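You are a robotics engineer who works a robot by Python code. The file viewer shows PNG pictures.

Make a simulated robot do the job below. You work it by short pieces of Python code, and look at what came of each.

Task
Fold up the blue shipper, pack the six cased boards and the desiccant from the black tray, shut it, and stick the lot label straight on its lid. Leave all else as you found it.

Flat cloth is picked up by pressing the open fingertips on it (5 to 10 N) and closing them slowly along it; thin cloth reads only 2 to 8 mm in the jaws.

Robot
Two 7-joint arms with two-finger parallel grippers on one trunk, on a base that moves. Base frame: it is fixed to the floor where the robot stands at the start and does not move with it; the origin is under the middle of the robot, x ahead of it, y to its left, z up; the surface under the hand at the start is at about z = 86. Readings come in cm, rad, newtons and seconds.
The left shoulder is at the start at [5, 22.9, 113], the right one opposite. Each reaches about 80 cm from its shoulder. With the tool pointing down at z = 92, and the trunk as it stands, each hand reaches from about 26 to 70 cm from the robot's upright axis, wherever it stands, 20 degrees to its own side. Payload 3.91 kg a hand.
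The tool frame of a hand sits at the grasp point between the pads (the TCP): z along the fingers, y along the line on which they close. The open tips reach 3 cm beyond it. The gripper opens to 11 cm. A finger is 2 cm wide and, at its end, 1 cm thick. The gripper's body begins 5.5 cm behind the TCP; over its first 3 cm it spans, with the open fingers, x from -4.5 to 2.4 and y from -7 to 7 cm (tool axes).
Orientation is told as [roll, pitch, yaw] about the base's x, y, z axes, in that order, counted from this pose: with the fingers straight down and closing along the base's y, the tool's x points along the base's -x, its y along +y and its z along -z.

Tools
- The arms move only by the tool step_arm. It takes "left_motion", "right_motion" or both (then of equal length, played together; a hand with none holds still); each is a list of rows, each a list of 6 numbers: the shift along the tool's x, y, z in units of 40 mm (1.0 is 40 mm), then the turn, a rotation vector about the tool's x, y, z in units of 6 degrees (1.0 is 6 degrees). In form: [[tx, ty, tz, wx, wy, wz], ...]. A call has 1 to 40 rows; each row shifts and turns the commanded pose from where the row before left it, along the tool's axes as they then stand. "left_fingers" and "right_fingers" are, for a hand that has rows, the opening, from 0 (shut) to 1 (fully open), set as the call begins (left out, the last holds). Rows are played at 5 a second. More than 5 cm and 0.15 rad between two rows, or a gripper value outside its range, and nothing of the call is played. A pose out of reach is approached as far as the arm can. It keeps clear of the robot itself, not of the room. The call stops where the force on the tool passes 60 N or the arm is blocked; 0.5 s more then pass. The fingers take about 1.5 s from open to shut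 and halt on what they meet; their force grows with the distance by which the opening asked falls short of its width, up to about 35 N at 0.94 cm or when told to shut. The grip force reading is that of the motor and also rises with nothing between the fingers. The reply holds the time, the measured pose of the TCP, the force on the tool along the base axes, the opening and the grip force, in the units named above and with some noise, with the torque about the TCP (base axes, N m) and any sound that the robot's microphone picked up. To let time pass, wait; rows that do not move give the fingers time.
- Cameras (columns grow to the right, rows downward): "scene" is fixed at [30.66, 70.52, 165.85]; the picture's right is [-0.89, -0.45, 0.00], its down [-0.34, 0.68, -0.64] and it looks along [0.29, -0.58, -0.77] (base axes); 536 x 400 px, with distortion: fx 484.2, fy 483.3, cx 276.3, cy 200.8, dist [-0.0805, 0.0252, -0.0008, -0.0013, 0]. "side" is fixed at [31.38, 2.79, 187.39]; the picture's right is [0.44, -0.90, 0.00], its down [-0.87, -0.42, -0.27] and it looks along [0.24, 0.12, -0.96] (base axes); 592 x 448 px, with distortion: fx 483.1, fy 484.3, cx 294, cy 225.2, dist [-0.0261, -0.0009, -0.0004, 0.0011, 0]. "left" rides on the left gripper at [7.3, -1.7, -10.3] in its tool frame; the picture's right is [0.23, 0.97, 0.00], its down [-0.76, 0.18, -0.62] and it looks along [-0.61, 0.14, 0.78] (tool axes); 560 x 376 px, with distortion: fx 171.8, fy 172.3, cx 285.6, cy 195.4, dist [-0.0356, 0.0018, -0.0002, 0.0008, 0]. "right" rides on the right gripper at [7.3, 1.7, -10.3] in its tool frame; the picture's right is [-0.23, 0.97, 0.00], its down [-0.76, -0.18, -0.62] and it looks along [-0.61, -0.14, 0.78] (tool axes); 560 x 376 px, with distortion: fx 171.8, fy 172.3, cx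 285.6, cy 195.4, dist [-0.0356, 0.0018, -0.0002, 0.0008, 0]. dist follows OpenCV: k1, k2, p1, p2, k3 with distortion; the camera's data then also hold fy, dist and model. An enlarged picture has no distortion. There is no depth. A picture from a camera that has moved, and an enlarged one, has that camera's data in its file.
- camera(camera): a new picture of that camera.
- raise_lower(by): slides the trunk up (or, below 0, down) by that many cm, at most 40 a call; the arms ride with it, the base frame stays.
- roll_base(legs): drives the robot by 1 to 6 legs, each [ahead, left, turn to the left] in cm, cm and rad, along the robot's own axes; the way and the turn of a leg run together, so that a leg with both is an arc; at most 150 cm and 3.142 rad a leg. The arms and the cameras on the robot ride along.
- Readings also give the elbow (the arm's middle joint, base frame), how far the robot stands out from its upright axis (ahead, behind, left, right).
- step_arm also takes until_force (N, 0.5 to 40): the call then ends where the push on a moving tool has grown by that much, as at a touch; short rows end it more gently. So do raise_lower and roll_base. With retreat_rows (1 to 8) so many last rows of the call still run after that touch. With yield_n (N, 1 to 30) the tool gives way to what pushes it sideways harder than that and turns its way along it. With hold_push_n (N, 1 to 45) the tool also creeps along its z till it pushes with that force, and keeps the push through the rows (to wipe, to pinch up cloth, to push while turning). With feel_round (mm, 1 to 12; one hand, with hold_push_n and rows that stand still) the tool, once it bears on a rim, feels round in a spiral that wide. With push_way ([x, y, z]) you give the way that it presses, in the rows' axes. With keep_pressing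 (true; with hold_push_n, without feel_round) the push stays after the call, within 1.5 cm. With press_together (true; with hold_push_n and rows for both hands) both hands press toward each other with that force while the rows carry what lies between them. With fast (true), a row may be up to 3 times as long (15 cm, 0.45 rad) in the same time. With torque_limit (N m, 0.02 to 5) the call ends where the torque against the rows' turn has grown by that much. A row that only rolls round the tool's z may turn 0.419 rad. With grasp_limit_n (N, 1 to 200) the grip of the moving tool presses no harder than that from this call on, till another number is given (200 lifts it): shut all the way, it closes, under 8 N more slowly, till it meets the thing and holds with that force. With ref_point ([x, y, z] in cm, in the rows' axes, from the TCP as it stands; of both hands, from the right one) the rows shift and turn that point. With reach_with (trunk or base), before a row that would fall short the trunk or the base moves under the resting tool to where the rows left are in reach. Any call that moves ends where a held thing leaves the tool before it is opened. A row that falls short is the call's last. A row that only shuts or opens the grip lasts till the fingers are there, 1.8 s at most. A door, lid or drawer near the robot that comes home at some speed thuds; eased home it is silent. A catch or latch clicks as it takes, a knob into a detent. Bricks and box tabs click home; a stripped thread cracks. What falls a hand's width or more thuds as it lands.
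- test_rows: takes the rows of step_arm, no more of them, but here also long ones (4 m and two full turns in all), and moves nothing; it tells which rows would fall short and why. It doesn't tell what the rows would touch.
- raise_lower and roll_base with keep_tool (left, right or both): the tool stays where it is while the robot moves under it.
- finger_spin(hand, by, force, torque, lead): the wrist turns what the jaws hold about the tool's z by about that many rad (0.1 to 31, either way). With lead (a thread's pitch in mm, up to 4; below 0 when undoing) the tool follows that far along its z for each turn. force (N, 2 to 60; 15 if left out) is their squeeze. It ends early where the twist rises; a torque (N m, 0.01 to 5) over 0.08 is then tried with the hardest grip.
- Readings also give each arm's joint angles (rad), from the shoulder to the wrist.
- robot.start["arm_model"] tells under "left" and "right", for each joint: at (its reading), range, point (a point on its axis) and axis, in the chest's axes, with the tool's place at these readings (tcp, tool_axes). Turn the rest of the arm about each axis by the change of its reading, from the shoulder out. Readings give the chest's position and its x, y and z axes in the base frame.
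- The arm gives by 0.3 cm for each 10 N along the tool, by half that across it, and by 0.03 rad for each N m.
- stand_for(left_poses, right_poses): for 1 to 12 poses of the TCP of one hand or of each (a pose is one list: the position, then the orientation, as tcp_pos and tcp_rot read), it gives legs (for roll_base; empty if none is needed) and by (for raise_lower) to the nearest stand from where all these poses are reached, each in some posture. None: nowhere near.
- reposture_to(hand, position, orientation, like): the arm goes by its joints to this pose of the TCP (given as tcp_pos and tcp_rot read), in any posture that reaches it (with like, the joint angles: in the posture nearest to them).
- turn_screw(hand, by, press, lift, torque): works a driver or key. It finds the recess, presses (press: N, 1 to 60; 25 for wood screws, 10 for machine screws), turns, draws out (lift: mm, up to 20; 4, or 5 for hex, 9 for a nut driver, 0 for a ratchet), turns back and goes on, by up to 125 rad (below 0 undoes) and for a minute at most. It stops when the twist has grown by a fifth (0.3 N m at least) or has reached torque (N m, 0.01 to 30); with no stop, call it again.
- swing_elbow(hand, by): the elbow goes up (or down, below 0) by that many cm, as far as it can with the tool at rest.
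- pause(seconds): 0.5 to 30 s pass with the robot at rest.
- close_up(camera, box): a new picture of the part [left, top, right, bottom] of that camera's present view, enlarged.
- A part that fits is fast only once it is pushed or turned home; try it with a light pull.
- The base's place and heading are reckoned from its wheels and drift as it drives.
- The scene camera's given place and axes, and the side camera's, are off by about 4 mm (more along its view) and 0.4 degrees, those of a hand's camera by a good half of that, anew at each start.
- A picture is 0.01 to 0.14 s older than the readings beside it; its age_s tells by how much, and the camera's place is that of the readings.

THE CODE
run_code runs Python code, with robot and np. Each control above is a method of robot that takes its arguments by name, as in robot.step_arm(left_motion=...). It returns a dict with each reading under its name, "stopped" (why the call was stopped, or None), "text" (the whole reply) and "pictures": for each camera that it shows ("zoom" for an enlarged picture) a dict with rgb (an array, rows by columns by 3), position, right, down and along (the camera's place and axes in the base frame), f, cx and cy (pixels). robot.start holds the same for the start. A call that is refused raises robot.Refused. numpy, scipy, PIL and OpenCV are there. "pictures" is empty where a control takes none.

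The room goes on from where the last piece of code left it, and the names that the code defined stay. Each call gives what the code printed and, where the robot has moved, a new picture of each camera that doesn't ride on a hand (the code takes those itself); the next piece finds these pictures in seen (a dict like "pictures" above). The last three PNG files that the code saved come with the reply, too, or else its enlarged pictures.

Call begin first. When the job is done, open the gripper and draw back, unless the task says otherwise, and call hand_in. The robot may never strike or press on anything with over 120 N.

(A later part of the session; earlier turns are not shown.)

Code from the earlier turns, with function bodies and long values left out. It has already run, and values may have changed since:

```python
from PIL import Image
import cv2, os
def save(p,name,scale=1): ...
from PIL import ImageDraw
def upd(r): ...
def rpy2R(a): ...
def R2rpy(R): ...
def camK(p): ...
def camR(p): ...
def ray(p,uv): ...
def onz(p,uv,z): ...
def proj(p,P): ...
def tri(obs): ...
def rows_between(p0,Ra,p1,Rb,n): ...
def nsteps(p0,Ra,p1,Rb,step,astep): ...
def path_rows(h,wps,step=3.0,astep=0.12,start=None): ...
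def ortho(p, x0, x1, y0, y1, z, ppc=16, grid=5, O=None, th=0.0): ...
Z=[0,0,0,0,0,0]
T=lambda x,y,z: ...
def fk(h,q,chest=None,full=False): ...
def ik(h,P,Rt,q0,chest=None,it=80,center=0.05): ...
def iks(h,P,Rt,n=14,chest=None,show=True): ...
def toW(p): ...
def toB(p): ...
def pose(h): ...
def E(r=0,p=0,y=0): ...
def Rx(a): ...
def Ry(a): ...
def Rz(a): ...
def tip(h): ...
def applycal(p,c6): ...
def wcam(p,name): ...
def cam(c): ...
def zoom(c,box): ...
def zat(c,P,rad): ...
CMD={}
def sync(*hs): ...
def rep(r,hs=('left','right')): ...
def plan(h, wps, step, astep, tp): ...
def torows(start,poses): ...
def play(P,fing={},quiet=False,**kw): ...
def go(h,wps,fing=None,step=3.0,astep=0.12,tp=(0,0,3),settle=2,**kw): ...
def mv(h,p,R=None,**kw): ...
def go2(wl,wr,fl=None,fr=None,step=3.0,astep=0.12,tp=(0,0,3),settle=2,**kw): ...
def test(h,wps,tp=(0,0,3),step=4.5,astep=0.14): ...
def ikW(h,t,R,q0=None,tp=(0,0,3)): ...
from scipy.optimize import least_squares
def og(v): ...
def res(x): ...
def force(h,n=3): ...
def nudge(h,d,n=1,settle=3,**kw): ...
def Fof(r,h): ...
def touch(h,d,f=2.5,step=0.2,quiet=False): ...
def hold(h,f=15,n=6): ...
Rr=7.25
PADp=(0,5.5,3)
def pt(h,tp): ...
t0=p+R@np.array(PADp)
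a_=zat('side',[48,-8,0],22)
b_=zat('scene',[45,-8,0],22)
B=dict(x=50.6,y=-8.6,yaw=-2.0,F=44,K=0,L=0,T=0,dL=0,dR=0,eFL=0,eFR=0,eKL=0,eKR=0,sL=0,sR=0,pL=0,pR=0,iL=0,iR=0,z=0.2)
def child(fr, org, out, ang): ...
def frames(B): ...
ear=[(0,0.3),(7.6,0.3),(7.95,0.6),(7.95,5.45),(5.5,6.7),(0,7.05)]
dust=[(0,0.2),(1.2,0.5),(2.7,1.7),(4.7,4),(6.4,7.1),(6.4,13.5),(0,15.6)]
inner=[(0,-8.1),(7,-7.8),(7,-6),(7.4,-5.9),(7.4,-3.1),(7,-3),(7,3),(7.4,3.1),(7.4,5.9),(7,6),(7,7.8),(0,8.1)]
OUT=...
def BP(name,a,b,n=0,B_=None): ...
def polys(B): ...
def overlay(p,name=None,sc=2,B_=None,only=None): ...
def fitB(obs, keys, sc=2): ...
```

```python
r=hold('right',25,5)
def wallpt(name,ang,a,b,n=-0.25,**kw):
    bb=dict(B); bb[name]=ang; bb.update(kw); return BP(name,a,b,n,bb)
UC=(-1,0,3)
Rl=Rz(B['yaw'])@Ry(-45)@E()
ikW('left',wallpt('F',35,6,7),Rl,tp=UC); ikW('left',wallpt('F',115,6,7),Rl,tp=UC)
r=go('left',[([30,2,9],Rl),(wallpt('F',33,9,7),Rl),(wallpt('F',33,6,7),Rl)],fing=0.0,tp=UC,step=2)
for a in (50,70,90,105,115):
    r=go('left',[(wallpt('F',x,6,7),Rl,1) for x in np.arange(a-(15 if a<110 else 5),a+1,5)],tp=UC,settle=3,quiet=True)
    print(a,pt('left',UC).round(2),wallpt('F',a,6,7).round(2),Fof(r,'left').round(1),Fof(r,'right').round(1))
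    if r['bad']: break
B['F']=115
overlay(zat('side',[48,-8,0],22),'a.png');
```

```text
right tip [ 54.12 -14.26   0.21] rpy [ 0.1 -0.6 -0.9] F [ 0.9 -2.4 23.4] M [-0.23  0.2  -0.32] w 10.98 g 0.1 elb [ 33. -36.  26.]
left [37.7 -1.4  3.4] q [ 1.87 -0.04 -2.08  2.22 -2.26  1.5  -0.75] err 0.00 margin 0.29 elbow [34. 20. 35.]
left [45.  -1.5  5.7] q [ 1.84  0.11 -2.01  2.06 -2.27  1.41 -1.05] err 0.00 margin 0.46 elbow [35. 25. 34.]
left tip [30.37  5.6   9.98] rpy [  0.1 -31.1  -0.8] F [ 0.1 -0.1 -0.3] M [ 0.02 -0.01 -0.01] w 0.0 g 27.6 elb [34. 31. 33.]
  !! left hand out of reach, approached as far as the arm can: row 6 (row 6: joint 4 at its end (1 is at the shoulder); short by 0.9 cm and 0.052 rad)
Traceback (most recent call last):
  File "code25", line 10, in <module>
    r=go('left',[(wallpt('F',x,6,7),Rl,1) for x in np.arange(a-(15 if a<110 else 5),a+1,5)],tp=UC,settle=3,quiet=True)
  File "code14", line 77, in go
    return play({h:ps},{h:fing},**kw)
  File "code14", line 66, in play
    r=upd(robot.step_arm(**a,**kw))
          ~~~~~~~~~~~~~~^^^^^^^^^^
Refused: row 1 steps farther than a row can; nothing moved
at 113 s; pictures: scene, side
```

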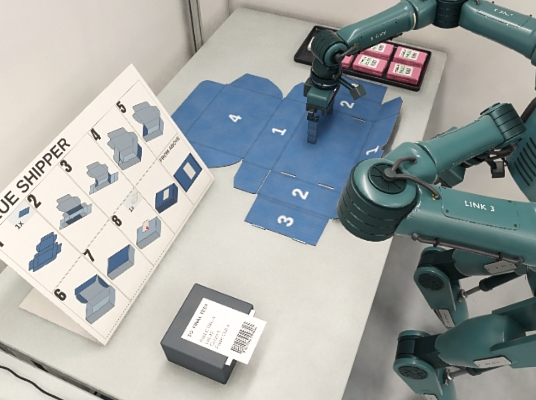

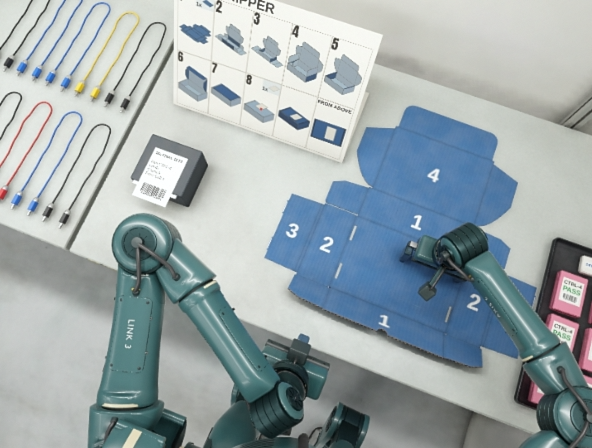

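```python
class Bad(Exception): pass
_play=play
def play(P,fing={},quiet=False,check=True,**kw):
    n=max(len(v) for v in P.values())
    if check and n<=40:
        t=robot.test_rows(**{h+'_motion':torows(CMD[h],P[h]+[P[h][-1]]*(n-len(P[h]))) for h in P})
        global LT; LT=t
        if 'short' in t['text'] and 'no row' not in t['text'].lower(): raise Bad(t['text'][:900])
    r=_play(P,fing,quiet,**kw)
    if r['bad'] and not('until_force' in kw and 'as was asked' in r['text']): raise Bad('call ended early')
    return r
t=robot.test_rows(left_motion=[Z]); print(t)
t=robot.test_rows(left_motion=torows(CMD['left'],plan('left',[([28,2,12],Rl)],3,0.12,UC))); print(t)
```

```text
{'stopped': None, 'text': 'every row is in reach', 'every row is in reach': '', 'pictures': {}}
{'stopped': None, 'text': 'left hand would fall short: row 1, 2, 3 (row 1: joint 4 at its end (1 is at the shoulder); short by 1.3 cm and 0.07 rad; no clear posture reaches the last pose from here; it does with the base -7.1 cm ahead and 7.1 to the left; with reach_with the robot looks for a place from which the rows are in reach)', 'left hand would fall short': 'row 1, 2, 3 (row 1: joint 4 at its end (1 is at the shoulder); short by 1.3 cm and 0.07 rad; no clear posture reaches the last pose from here; it does with the base -7.1 cm ahead and 7.1 to the left; with reach_with the robot looks for a place from which the rows are in reach)', 'pictures': {}}
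at 113 s; pictures: scene, side
```

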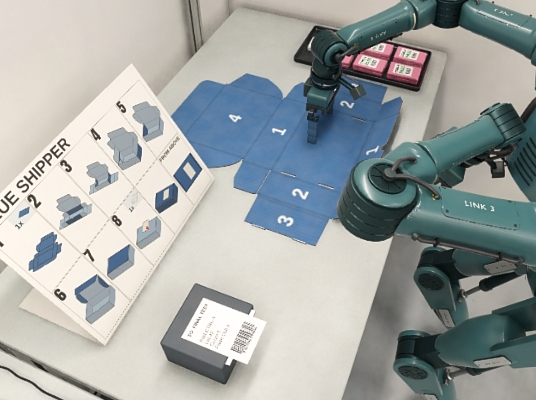

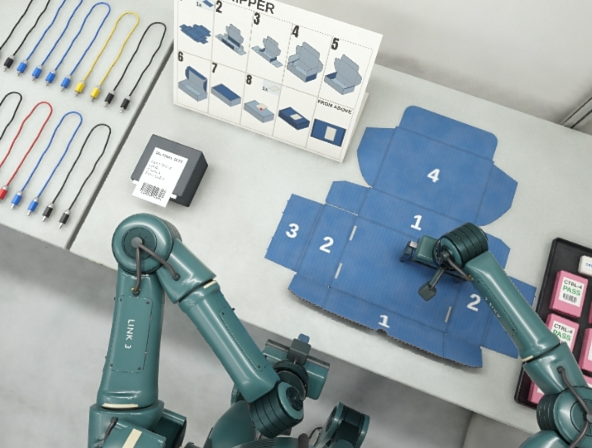

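```python
def play(P,fing={},quiet=False,check=True,**kw):
    n=max(len(v) for v in P.values())
    if check:
        t=robot.test_rows(**{h+'_motion':torows(CMD[h],(P[h]+[P[h][-1]]*(n-len(P[h])))[::max(1,int(np.ceil(n/40)))]) for h in P})
        if 'every row is in reach' not in t['text']: raise Bad(t['text'][:900])
    r=_play(P,fing,quiet,**kw)
    if r['bad'] and not('until_force' in kw and 'as was asked' in r['text']): raise Bad('call ended early')
    return r
B['F']=41.5
r=go('left',[([35.3,-1.4,6],None),(wallpt('F',28,8,7),Rl),(wallpt('F',33,6,7),Rl)],fing=0.0,tp=UC,step=2)
for lo,a in ((35,50),(55,70),(75,90),(95,105),(110,115)):
    r=go('left',[(wallpt('F',x,6,7),Rl,1) for x in np.arange(lo,a+1,5)],tp=UC,settle=3,quiet=True)
    print(a,pt('left',UC).round(2),wallpt('F',a,6,7).round(2),Fof(r,'left').round(1),Fof(r,'right').round(1))
B['F']=115
overlay(zat('side',[48,-8,0],22),'a.png');
```

```text
left tip [36.94 -1.37  2.83] rpy [ -0.3 -45.   -1.2] F [ 0.3 -0.2 -0.1] M [-0.01  0.02  0.01] w 0.0 g 27.1 elb [35. 23. 30.]
50 [38.72 -1.37  4.74] [38.66 -1.4   4.64] [-1.7 -0.1 -1.5] [ 0.4 -3.  25.1]
70 [40.42 -1.69  5.88] [40.42 -1.44  5.75] [-3.8  0.5 -1.5] [ 1.  -2.7 24.9]
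90 [42.45 -1.52  6.34] [42.46 -1.49  6.2 ] [-3.8  0.2 -0.2] [ 0.6 -2.9 24.9]
105 [44.11 -1.74  6.32] [44.02 -1.53  6.06] [-4.   0.9 -1.4] [ 1.2 -2.4 25.3]
115 [45.05 -1.67  5.92] [45.02 -1.55  5.74] [-4.4  1.2  0.1] [ 1.2 -2.8 25. ]
at 122 s; pictures: scene, side, a.png
```

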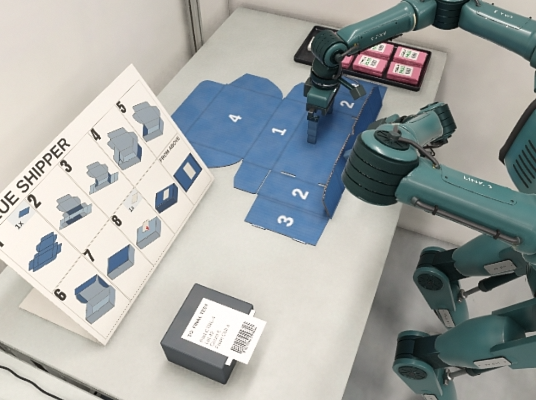

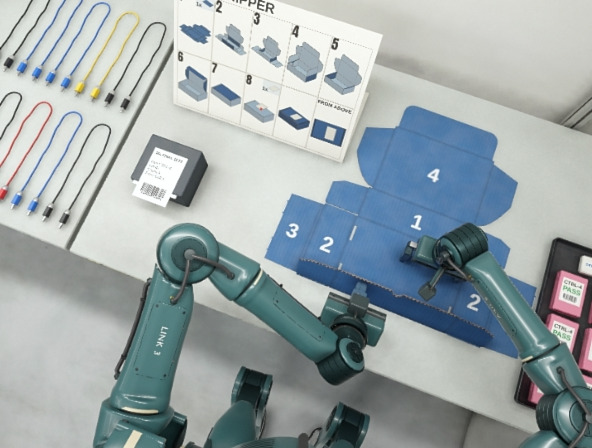

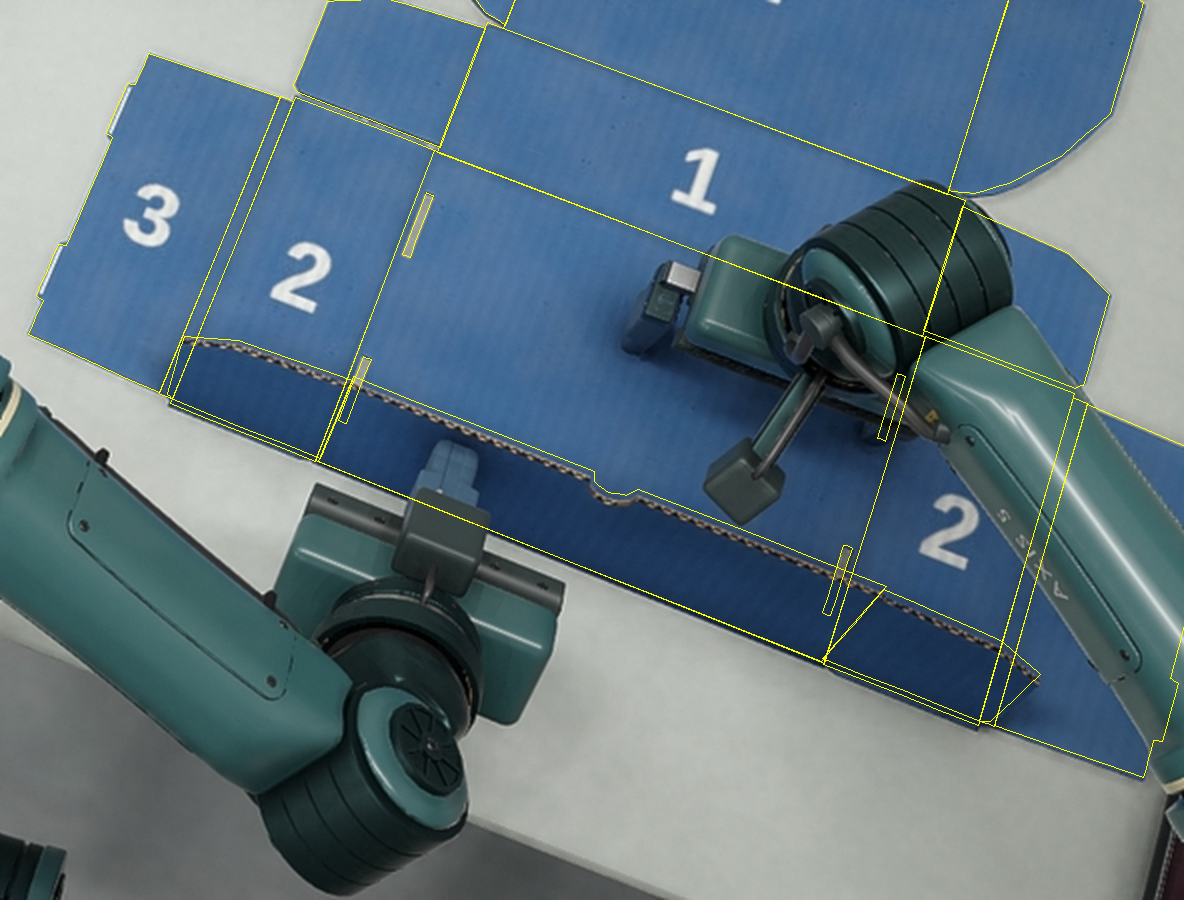

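```python
r=go('left',[(wallpt('F',x,6,7),Rl,1) for x in np.arange(110,69,-5)]+[([37,0,6],None)],tp=UC)
from scipy.ndimage import map_coordinates
def scan(p,key,rng,segs,n=-0.12):
    # finds the angle at which the brown cut edges (segs: panel,(a,b),(a,b)) lie
    im=p['rgb'].astype(float); g=cv2.GaussianBlur(im[:,:,0]-im[:,:,2],(0,0),0.8); g=g-cv2.GaussianBlur(g,(0,0),3); sc=[]
    for a in rng:
        b=dict(B); b[key]=a
        P=np.vstack([np.linspace(BP(s[0],*s[1],n,b),BP(s[0],*s[2],n,b),40) for s in segs]); u=proj(p,P)
        sc.append(map_coordinates(g,[u[:,1],u[:,0]],order=1,mode='constant').mean())
    i=int(np.argmax(sc)); print(key,rng[i],'score %.1f'%sc[i]); B[key]=float(rng[i]); return rng[i]
a_=zat('side',[48,-8,0],22)
scan(a_,'F',np.arange(60,120,0.5),[('F',(7.3,-12),(7.3,-1.5)),('F',(7.3,2),(7.3,12))])
overlay(a_,'a.png');
```

```text
left tip [36.48  0.01  5.56] rpy [ -0.3 -45.1  -1.3] F [0.2 0.3 0.1] M [-0.   -0.03  0.  ] w 0.0 g 27.3 elb [35. 25. 33.]
F 74.0 score 28.3
at 125 s; pictures: scene, side, a.png
```

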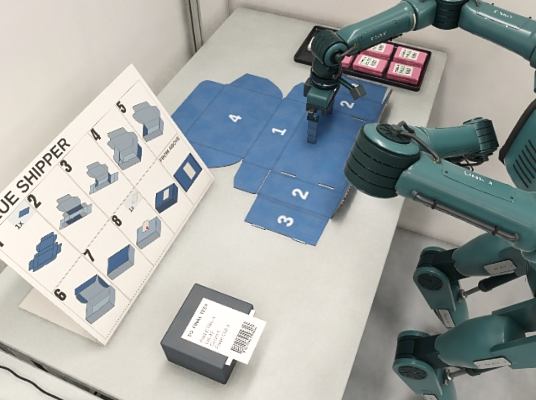

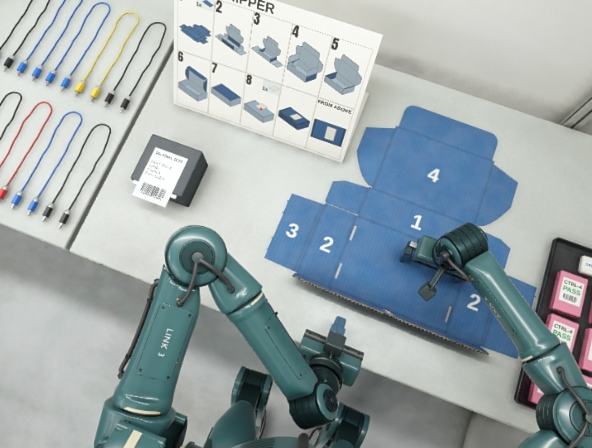

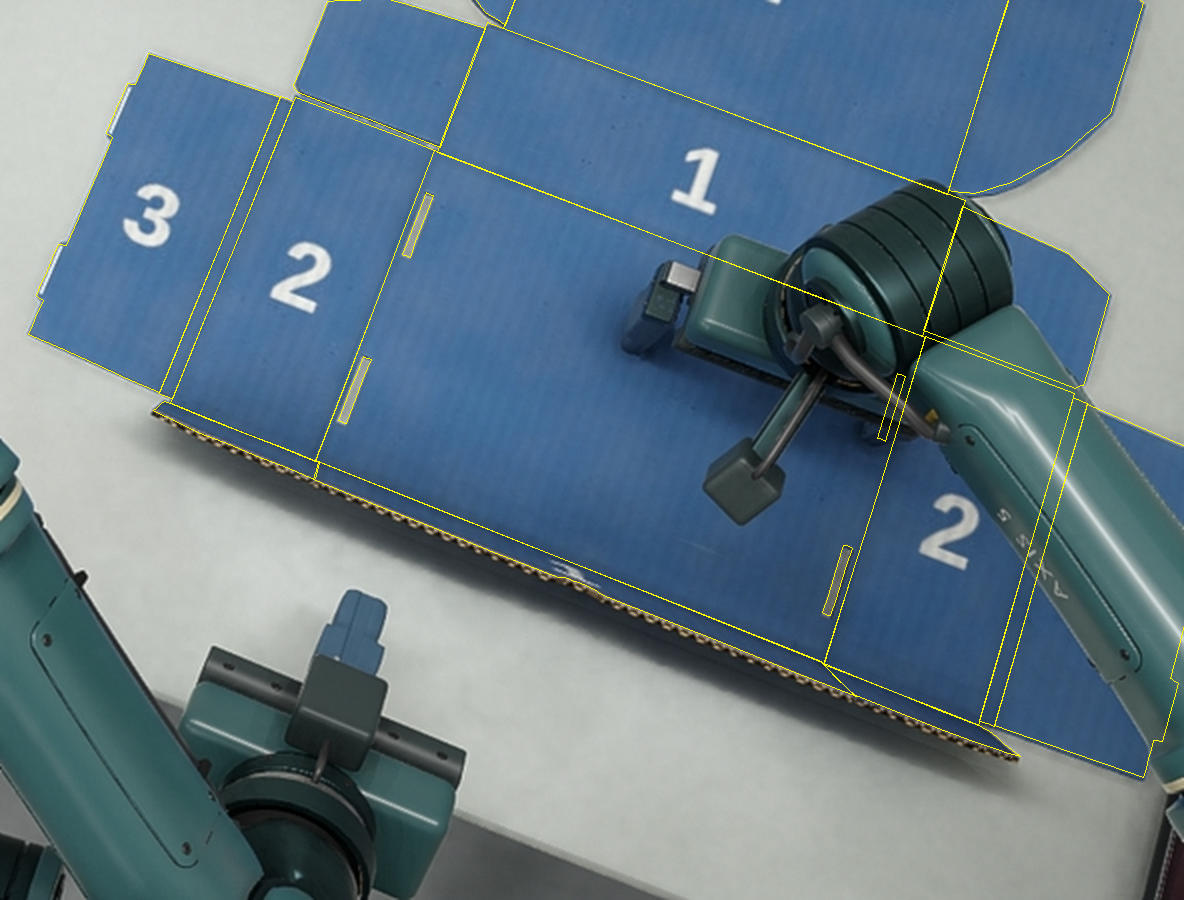

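```python
def foldF(A,lo=70):
    r=go('left',[(wallpt('F',lo,6,7),Rl)]+[(wallpt('F',x,6,7),Rl,1) for x in np.linspace(lo+5,A,13)],tp=UC,settle=5)
    a_=zat('side',[48,-8,0],22); scan(a_,'F',np.arange(100,150,0.5),[('F',(7.3,-12),(7.3,-1.5)),('F',(7.3,2),(7.3,12))])
    r=go('left',[(wallpt('F',x,6,7),Rl,1) for x in np.linspace(A-5,lo,12)],tp=UC,quiet=True)
    for k in range(2):
        a_=zat('side',[48,-8,0],22); scan(a_,'F',np.arange(60,120,0.5),[('F',(7.3,-12),(7.3,-1.5)),('F',(7.3,2),(7.3,12))])
        if k==0: upd(robot.pause(seconds=10))
    return a_
a_=foldF(134)
overlay(a_,'a.png');
```

```text
left tip [46.06 -1.61  4.22] rpy [ -0.3 -45.1  -1.3] F [-4.   1.2  2.8] M [ 0.01 -0.02  0.06] w 0.0 g 27.0 elb [35. 26. 32.]
F 130.0 score 24.1
F 89.5 score 34.6
F 89.5 score 34.9
at 142 s; pictures: scene, side, a.png
```

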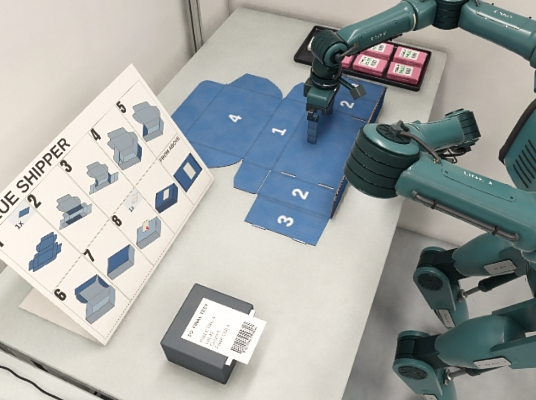

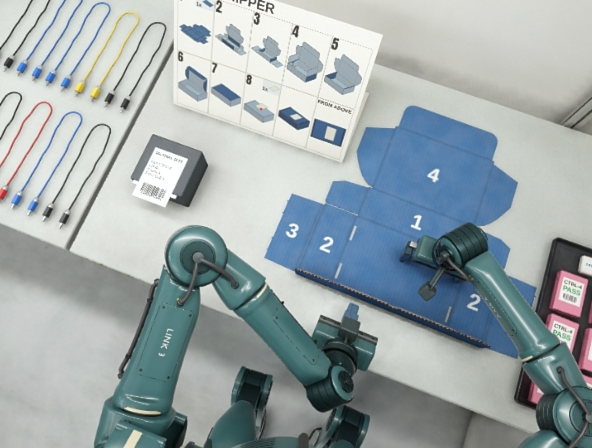

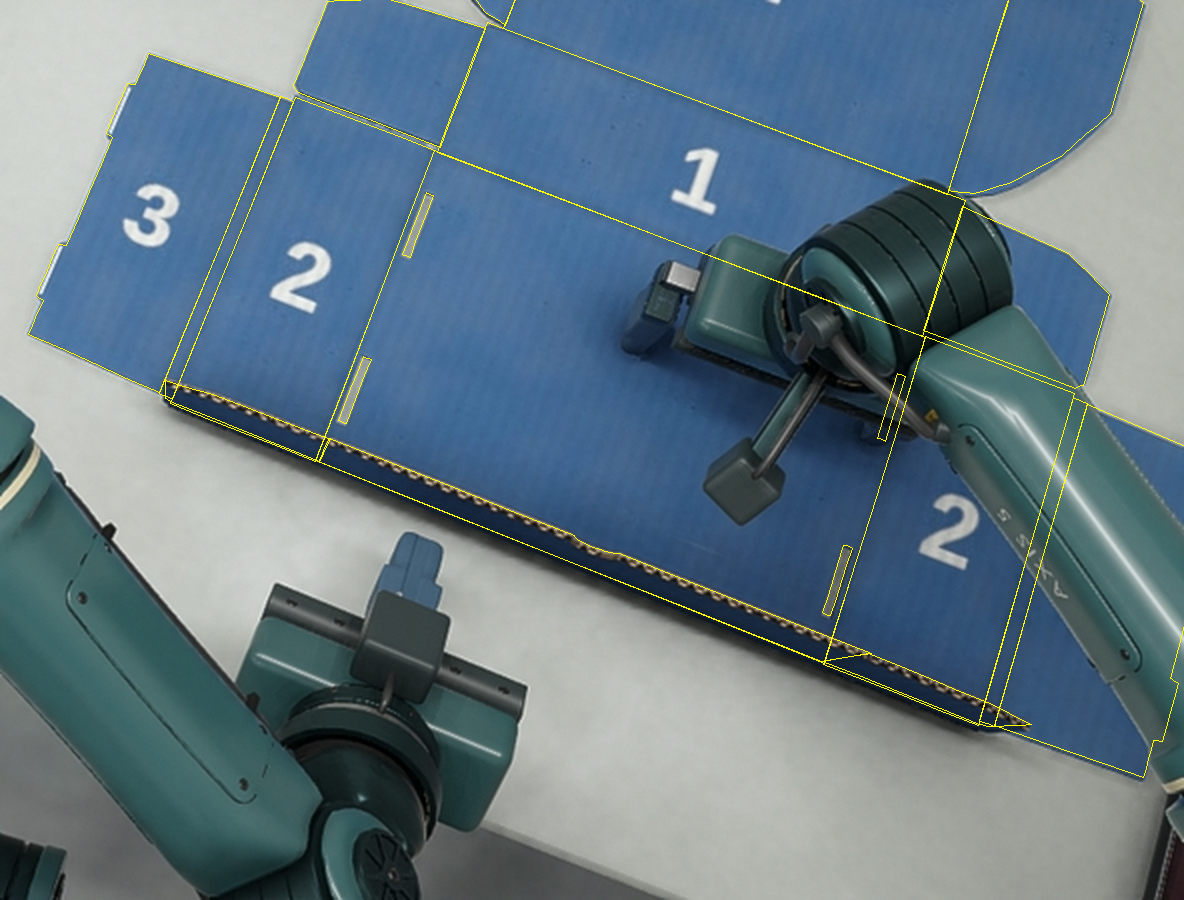

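```python
r=go('left',[([37,1,7],Ry(-25)@E()),([36,6,13],E()),([38,22,14],E())],tp=UC,fing=1.0)
r=hold('right',8,5)
p,R=CMD['right']; t=p+3*R[:,2]
r=go('right',[(t+[-11.5,4,0],Rz(1.35)@R)],step=0.8,hold_push_n=8)
r=mv('right',tip('right')+[0,0,12],E())
r=mv('right',[46,-32,14],E())
a_=zat('side',[48,-5,0],26)
B.update(x=B['x']-11.5,y=B['y']+4,yaw=0)
overlay(a_,'a.png');
```

```text
left tip [37.24 21.97 14.18] rpy [-0.   0.1 -0.2] F [0.1 0.2 0.1] M [-0.03 -0.01  0.  ] w 10.99 g 0.1 elb [23. 48. 32.]
right tip [ 54.08 -14.23   0.23] rpy [-0.1 -0.5 -0.5] F [ 2.6 -1.  11.9] M [-0.14 -0.04 -0.12] w 11.01 g 0.1 elb [ 33. -36.  26.]
right tip [ 42.59 -10.39   0.27] rpy [-0.1 -0.7  0.4] F [ 2.5 -0.7  8.3] M [-0.02  0.02 -0.12] w 11.01 g 0.0 elb [ 32. -38.  26.]
right tip [ 42.56 -10.48  11.85] rpy [0.1 0.6 0.7] F [-0.1 -0.2  0.7] M [-0.01  0.02 -0.02] w 11.01 g 0.0 elb [ 32. -38.  31.]
right tip [ 46.14 -32.07  13.38] rpy [0.2 0.6 0.7] F [ 0.7 -0.2 -0.1] M [ 0.03 -0.01  0.02] w 11.01 g 0.0 elb [ 21. -49.  30.]
at 155 s; pictures: scene, side, a.png
```

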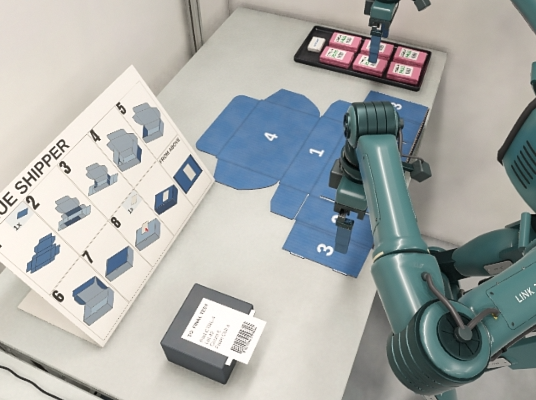

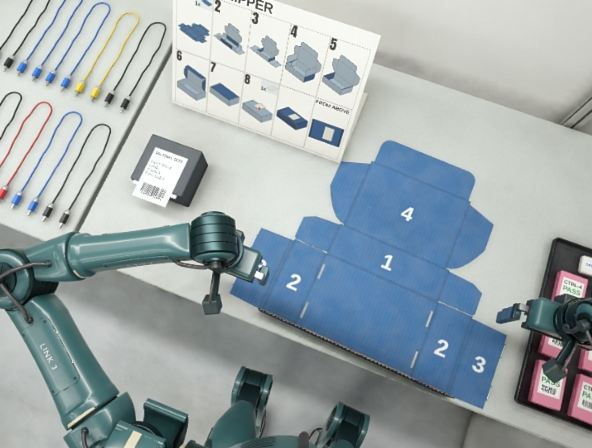

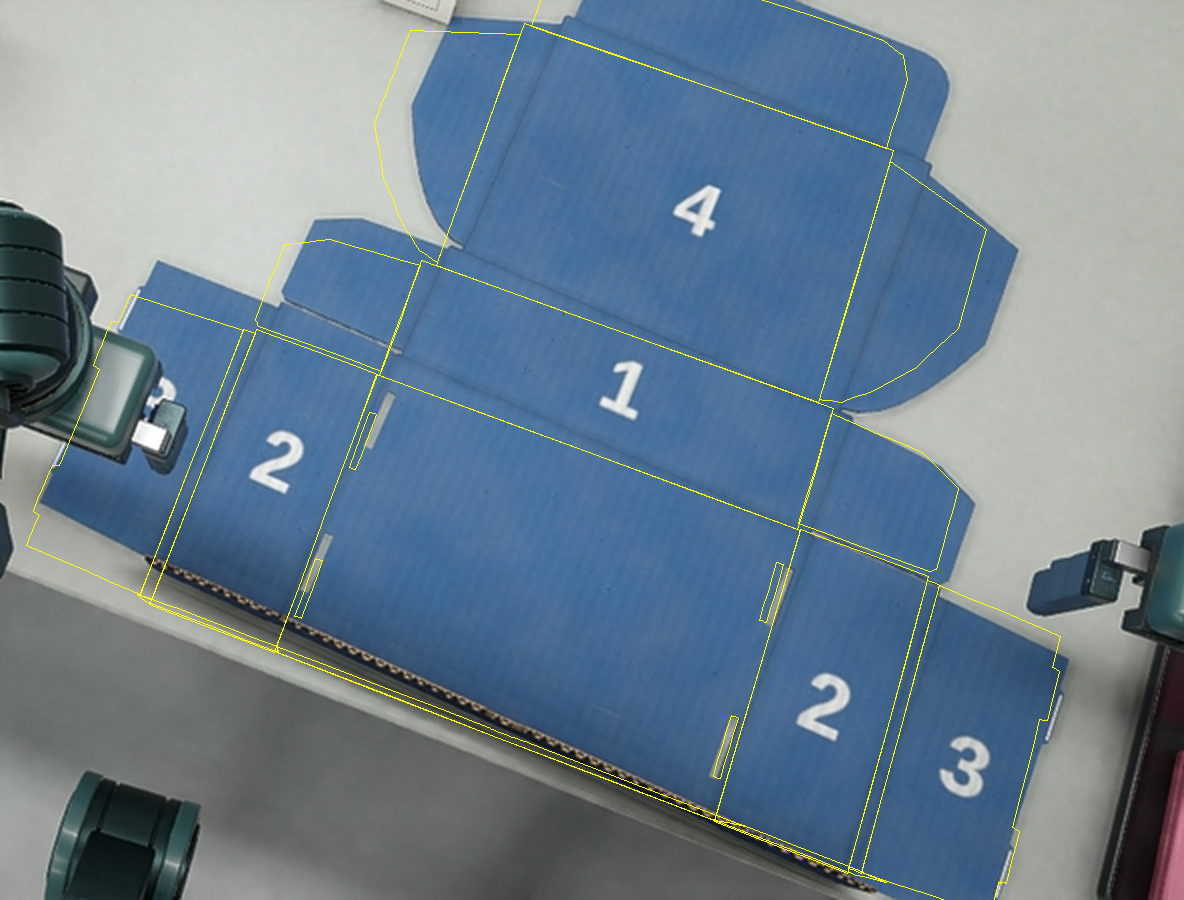

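```python
sync()
fitB([(a_,'iL',7,7.8,(158,261)),(a_,'dR',6.4,13.5,(1017,250)),(a_,'iR',7,7.8,(1069,660)),(a_,'dL',6.4,7.1,(412,104)),(a_,'eKR',7.95,5.45,(974,503)),(a_,'eKL',7.95,5.45,(315,219))],['x','y','yaw'])
scan(a_,'F',np.arange(60,120,0.5),[('F',(7.3,-12),(7.3,-1.5)),('F',(7.3,2),(7.3,12))])
overlay(a_,'a.png')
s0=wcam(robot.start['pictures']['side'],'side'); s1=cam('side')
save(np.hstack([ortho(s,58,80,0,60,0,ppc=10) for s in(s0,s1)]),'b.png')
save(zat('scene',[70,10,0],8),'c.png')
```

```text
{'x': 40.13, 'y': -4.9, 'yaw': -3.7} res cm [0.08 0.11 0.11 0.06 0.11 0.08]
F 90.0 score 27.7
at 155 s; pictures: a.png, b.png, c.png
```

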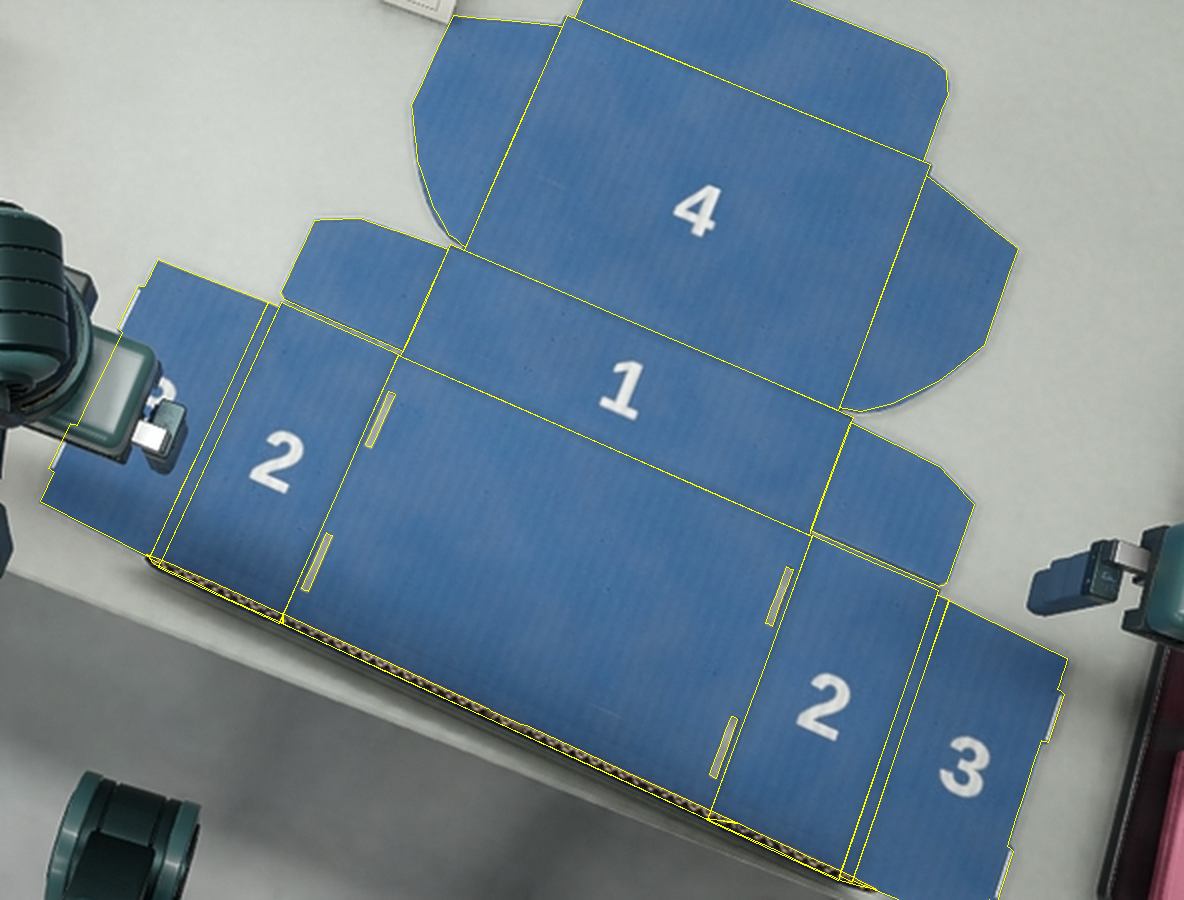

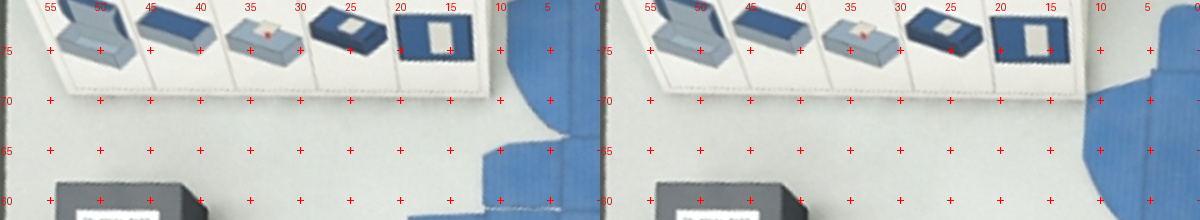

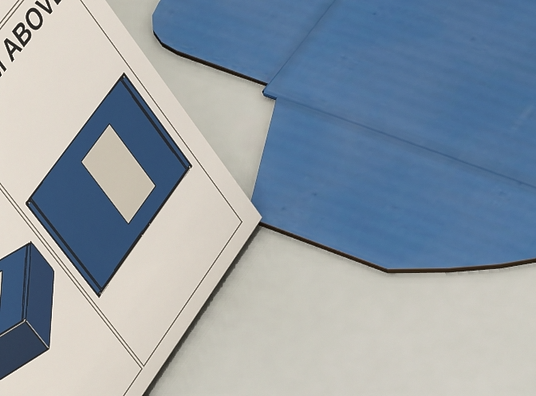

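```python
Rl=Rz(B['yaw'])@E()
r=go('left',[(BP('base',2.5,3)+[0,0,13],Rl),(BP('base',2.5,3)+[0,0,1],Rl)])
r=touch('left',[0,0,-1.5],3)
r=hold('left',9,5)
t=tip('left')
r=go('left',[(t+[0,-1.5,0],None),(t+[-1,-1.7,0],None)],step=0.4,hold_push_n=9)
r=hold('left',25,6)
B.update(x=B['x']-1,y=B['y']-1.7)
a_=zat('side',[55,-8,0],24)
overlay(a_,'a.png');
```

```text
left tip [42.64 -2.27  1.14] rpy [-0.1  0.  -3.3] F [-0.2 -0.2 -0.1] M [ 0.03 -0.   -0.01] w 10.99 g 0.0 elb [35. 27. 27.]
left tip [42.69 -2.12  0.11] rpy [-0.1  0.  -3.3] F [-0.5 -0.2  0.3] M [-0.01  0.    0.02] w 10.99 g 0.0 elb [35. 27. 27.]
  !! stopped in row 8 (left hand): the force on the tool changed by as much as was asked; the commanded pose now lies on the row's line, as far along as the tool got
left tip [42.68 -2.08  0.1 ] rpy [-0.1  0.  -3.3] F [-0.4  1.2  8.5] M [-0.04 -0.01 -0.02] w 10.99 g 0.0 elb [35. 27. 27.]
left tip [41.86 -3.82  0.13] rpy [ 0.1 -0.2 -3.3] F [2.4 1.2 8.5] M [ 0.01 -0.04  0.  ] w 10.99 g 0.1 elb [35. 25. 26.]
left tip [41.86 -3.82  0.12] rpy [ 0.1 -0.4 -3.3] F [ 2.3  2.2 22.9] M [0.15 0.03 0.01] w 10.99 g 0.0 elb [35. 25. 26.]
at 165 s; pictures: scene, side, a.png
```

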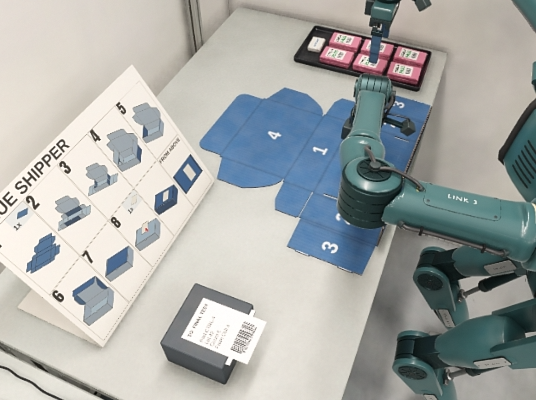

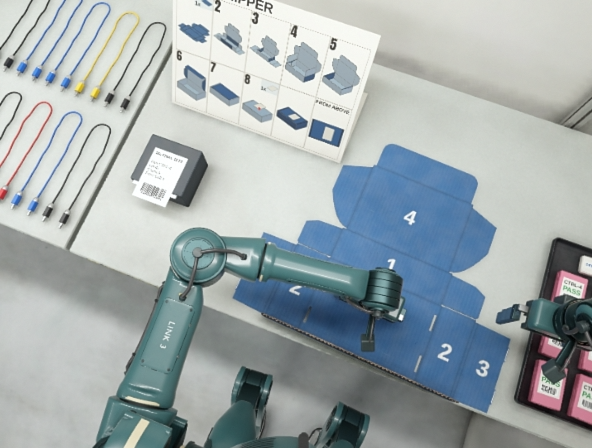

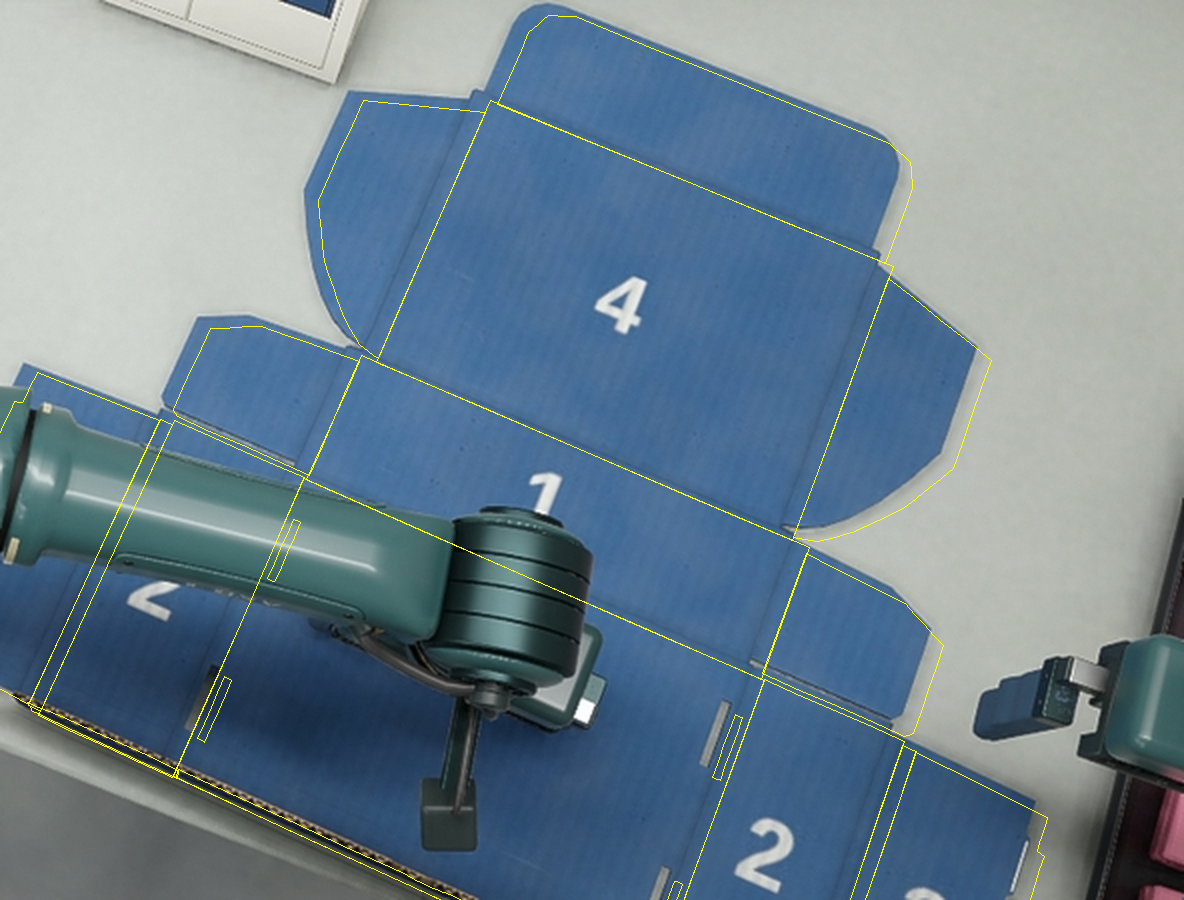

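```python
def autofit(pics,keys,panels,win=(14,7,4)):
    # fits outline edges to the blue/not-blue border
    G=[]
    for p in pics:
        im=p['rgb'].astype(float); G.append(cv2.GaussianBlur((im[:,:,2]-im[:,:,0])/(im.sum(2)/3+25),(0,0),0.8))
    def samples(b):
        P=polys(b); A=[];T=[]
        for k in panels:
            Q=P[k]
            for i in range(len(Q)-1 if not k.startswith('slot') else len(Q)):
                q0,q1=Q[i],Q[(i+1)%len(Q)]; L=np.linalg.norm(polysB0[k][i]-polysB0[k][(i+1)%len(Q)])
                for s in (np.arange(int(L/0.7))+0.5)/max(1,int(L/0.7)): A.append(q0+(q1-q0)*s); T.append((q1-q0)/L)
        return np.array(A),np.array(T)
    polysB0=polys(B)
    for w in win:
        A,T=samples(B); M=[]
        for p,g in zip(pics,G):
            u=proj(p,A); t=proj(p,A+0.2*T)-u; t/=np.linalg.norm(t,axis=1)[:,None]+1e-9; n=np.c_[-t[:,1],t[:,0]]
            s=np.arange(-w,w+.1,0.5); uu=u[:,None,:]+s[None,:,None]*n[:,None,:]
            v=map_coordinates(g,[uu[...,1],uu[...,0]],order=1,mode='nearest'); d=np.abs(v[:,2:]-v[:,:-2]); i=d.argmax(1)
            ok=(d.max(1)>0.09)&(u[:,0]>2)&(u[:,1]>2)&(u[:,0]<g.shape[1]-2)&(u[:,1]<g.shape[0]-2)
            M.append((ok,u+s[1:-1][i][:,None]*n,n))
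        def rs(x):
            b=dict(B); b.update(zip(keys,x)); A,_=samples(b)
            return np.concatenate([((proj(p,A)-m[1])*m[2]).sum(1)[m[0]] for p,m in zip(pics,M)])
        so=least_squares(rs,[B[k] for k in keys],loss='cauchy',f_scale=1.0,diff_step=None); B.update({k:round(float(v),2) for k,v in zip(keys,so.x)})
    print({k:B[k] for k in keys},'n',len(so.fun),'med px %.2f'%np.median(np.abs(so.fun)))
autofit([a_],['x','y','yaw'],['T','dL','dR','eKL','eKR','iR'])
cp=BP('dR',2.6,14.75); print(cp)
Rr_=Rz(B['yaw']-18)@Ry(3)@E(0,0,-90); nrm=Rz(B['yaw']-18)@np.array([1,0,0.])
ikW('right',cp,Rr_,tp=PADp)
r=go('right',[(cp+nrm*0.6+[-4,-4,10],Rr_),(cp+nrm*0.6+[0,0,0.8],Rr_)],tp=PADp,settle=4)
r=touch('right',[0,0,-1.6],2.5,step=0.15); print(pt('right',PADp))
save(zat('right',pt('right',PADp),5),'a.png',2)
```

```text
{'x': 39.54, 'y': -5.81, 'yaw': -3.39} n 172 med px 0.49
[ 69.1439969  -21.83859531   0.2       ]
right [ 69.1 -21.8   0.2] q [ 1.51  0.17 -1.61  0.43 -1.52  1.54 -0.94] err 0.00 margin 0.39 elbow [ 36. -26.  25.]
right tip [ 64.38 -19.99   1.41] rpy [  -3.2   -0.1 -111.5] F [ 0.1 -0.4 -0. ] M [ 0.02 -0.05  0.03] w 11.01 g 0.1 elb [ 36. -24.  25.]
right tip [ 64.76 -20.12   0.33] rpy [  -2.9    0.  -111.3] F [-0.8 -0.2  0.1] M [-0.   -0.01  0.  ] w 11.01 g 0.0 elb [ 36. -22.  24.]
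  !! stopped in row 10 (right hand): the force on the tool changed by as much as was asked; the commanded pose now lies on the row's line, as far along as the tool got
[ 69.87446566 -22.11137708   0.05352224]
at 173 s; pictures: scene, side, a.png
```

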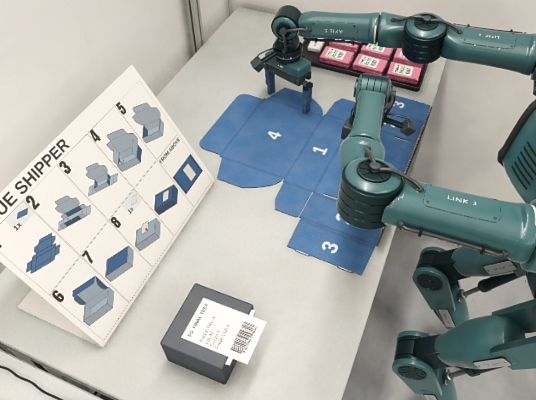

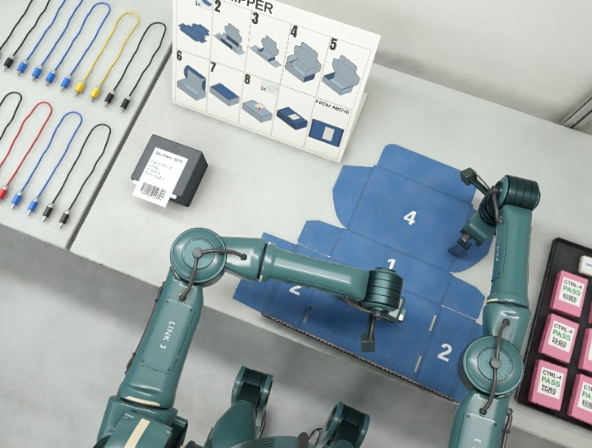

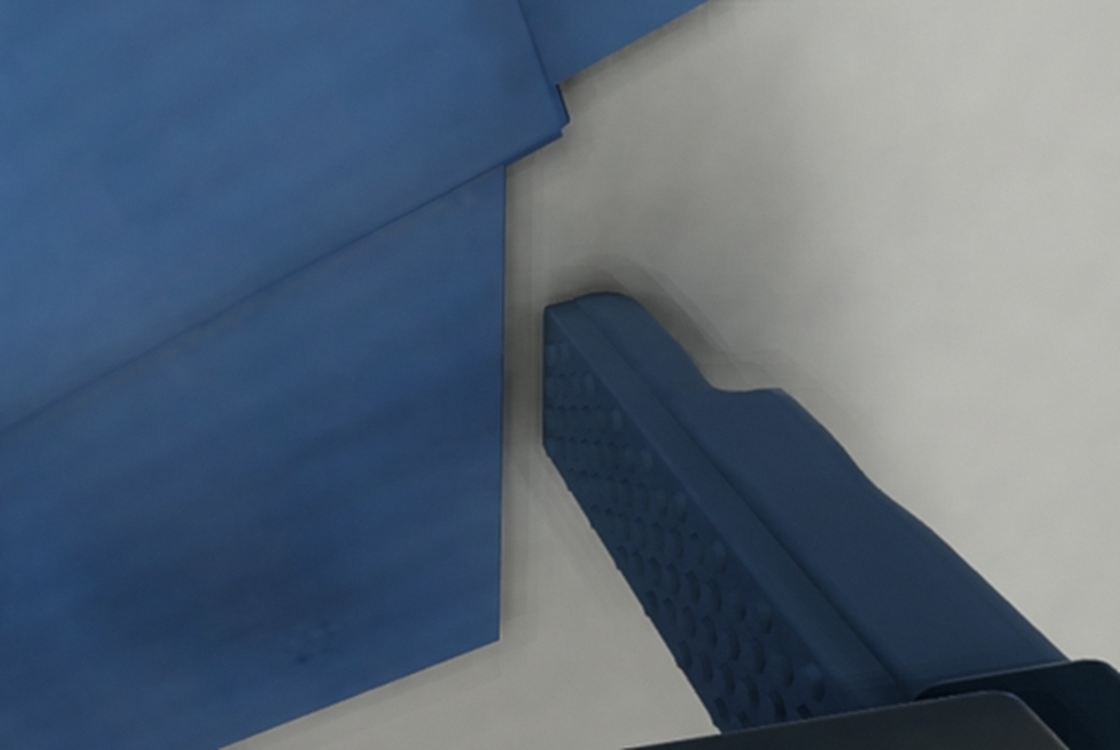

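```python
r=nudge('right',[0,0,-0.06]); print(Fof(r,'right').round(1))
for i in range(10):
    r=nudge('right',-nrm*(0.45 if i==0 else 0.12)); F=Fof(r,'right'); print(pt('right',PADp).round(2),F.round(1))
    if F[0]>4.0: break
class Arc:
    def __init__(s,h,tp,hinge,out):
        s.h=h;s.tp=tp;p,R=CMD[h];t=p+R@np.array(tp,float);s.out=np.array(out,float);s.R=R
        d=t-hinge; s.r=d@s.out; s.c=t-s.r*s.out; s.a=0
    def P(s,a): a=np.radians(a); return s.c+s.r*(s.out*np.cos(a)+np.array([0,0,np.sin(a)]))
    def step(s,a,N,gain=0.03,n=None,lim=0.12):
        n=n or max(1,int(abs(a-s.a)*np.pi/180*s.r/1.0+.5))
        r=go(s.h,[(s.P(x),s.R,1) for x in np.linspace(s.a,a,n+1)[1:]],tp=s.tp,settle=3,quiet=True,check=False); s.a=a
        F=Fof(r,s.h); ar=np.radians(a); er=s.out*np.cos(ar)+np.array([0,0,np.sin(ar)]); et=-s.out*np.sin(ar)+np.array([0,0,np.cos(ar)])
        Nh=F@s.out
        print(a,pt(s.h,s.tp).round(2),F.round(1),'rad %.1f tang %.1f r %.2f'%(F@er,-F@et,s.r))
        if N is not None: s.r+=np.clip(gain*(F@er-N),-lim,lim)
        return F
A_=Arc('right',PADp,BP('base',8.35,0),Rz(B['yaw'])[:,0])
for a in (1,2.5,4,6,8,10): 
    F=A_.step(a,4.2)
    if F[0]<0.8: break
save(zat('right',pt('right',PADp),5),'a.png',2)
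```

```text
[0.1 0.1 0.4]
[ 69.28 -21.83   0.  ] [ 2.1 -0.1  1.5]
[ 69.23 -21.85   0.  ] [ 4.7 -0.2 -0.1]
1 [ 69.35 -21.88   0.21] [ 4.1 -1.5 -0.5] rad 4.2 tang 0.6 r 22.35
2.5 [ 69.36 -21.89   0.83] [ 5.  -1.9 -0.3] rad 5.0 tang 0.5 r 22.35
4 [ 69.32 -21.95   1.47] [ 3.6 -1.2  0. ] rad 3.6 tang 0.2 r 22.38
6 [ 69.2  -21.94   2.2 ] [ 3.1 -1.1 -0.5] rad 3.1 tang 0.8 r 22.36
8 [ 69.07 -21.91   2.96] [ 5.4 -1.8  0.1] rad 5.4 tang 0.7 r 22.33
10 [ 69.   -21.8    3.93] [ 3.8 -1.4  0. ] rad 3.8 tang 0.7 r 22.36
at 181 s; pictures: scene, side, a.png
```

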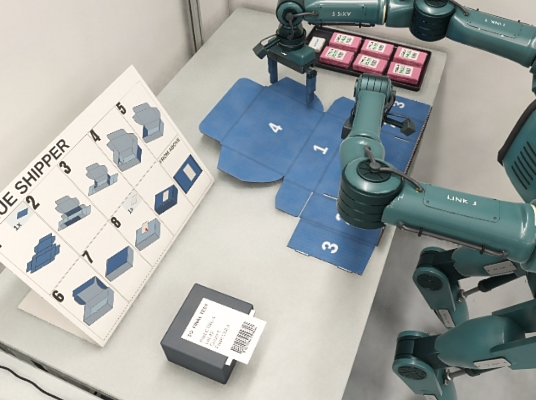

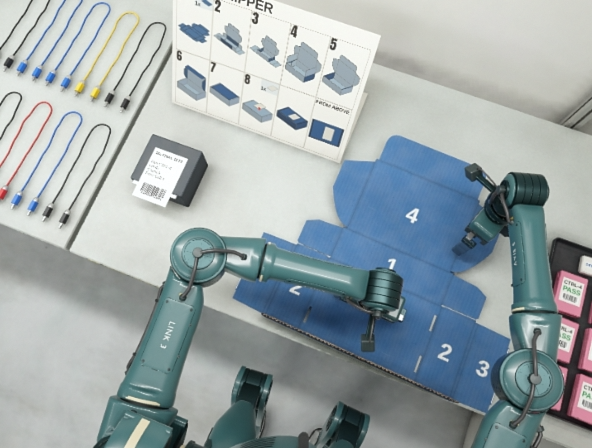

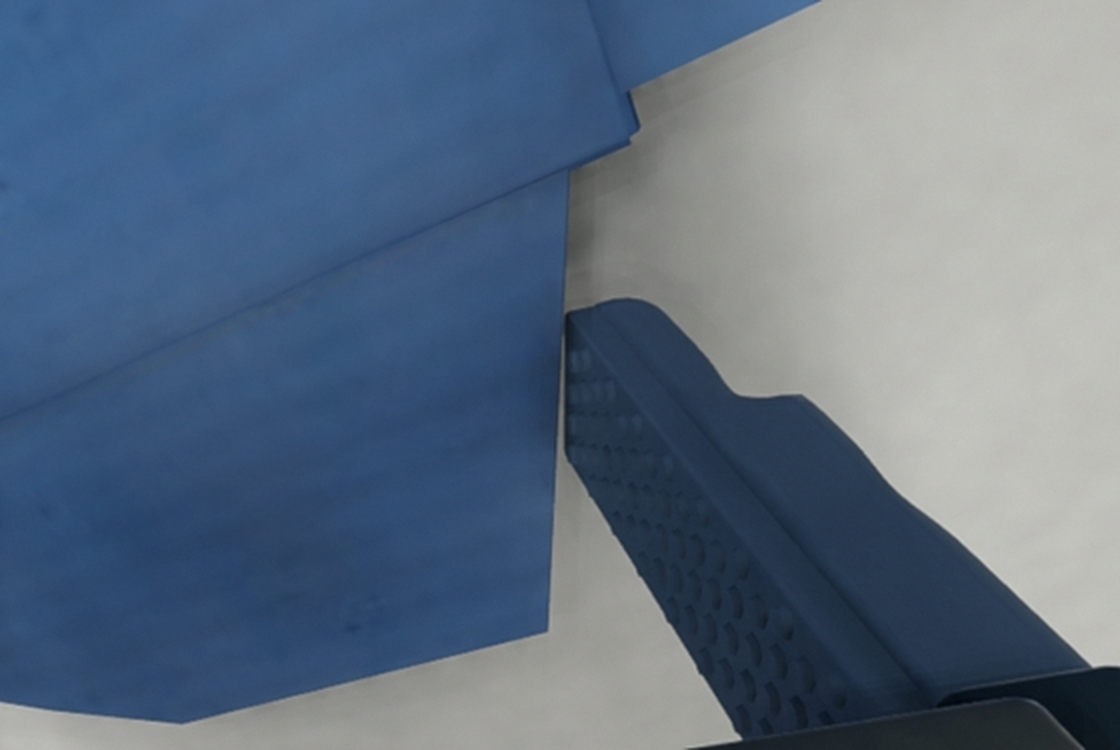

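```python
for a in (13,16,19,22,26,30,34,38,42):
    F=A_.step(a,4.2 if a<28 else 3.2)
    if F[0]<0.6: break
save(zat('right',pt('right',PADp),5),'a.png',2)
b_=zat('scene',[55,-6,6],20); overlay(b_,'b.png');
```

```text
13 [ 68.73 -21.99   5.09] [ 1.3 -0.1 -0.5] rad 1.1 tang 0.8 r 22.35
16 [ 68.17 -22.05   6.03] [ 0.  -0.1  0.2] rad 0.1 tang -0.2 r 22.26
at 183 s; pictures: scene, side, a.png, b.png
```

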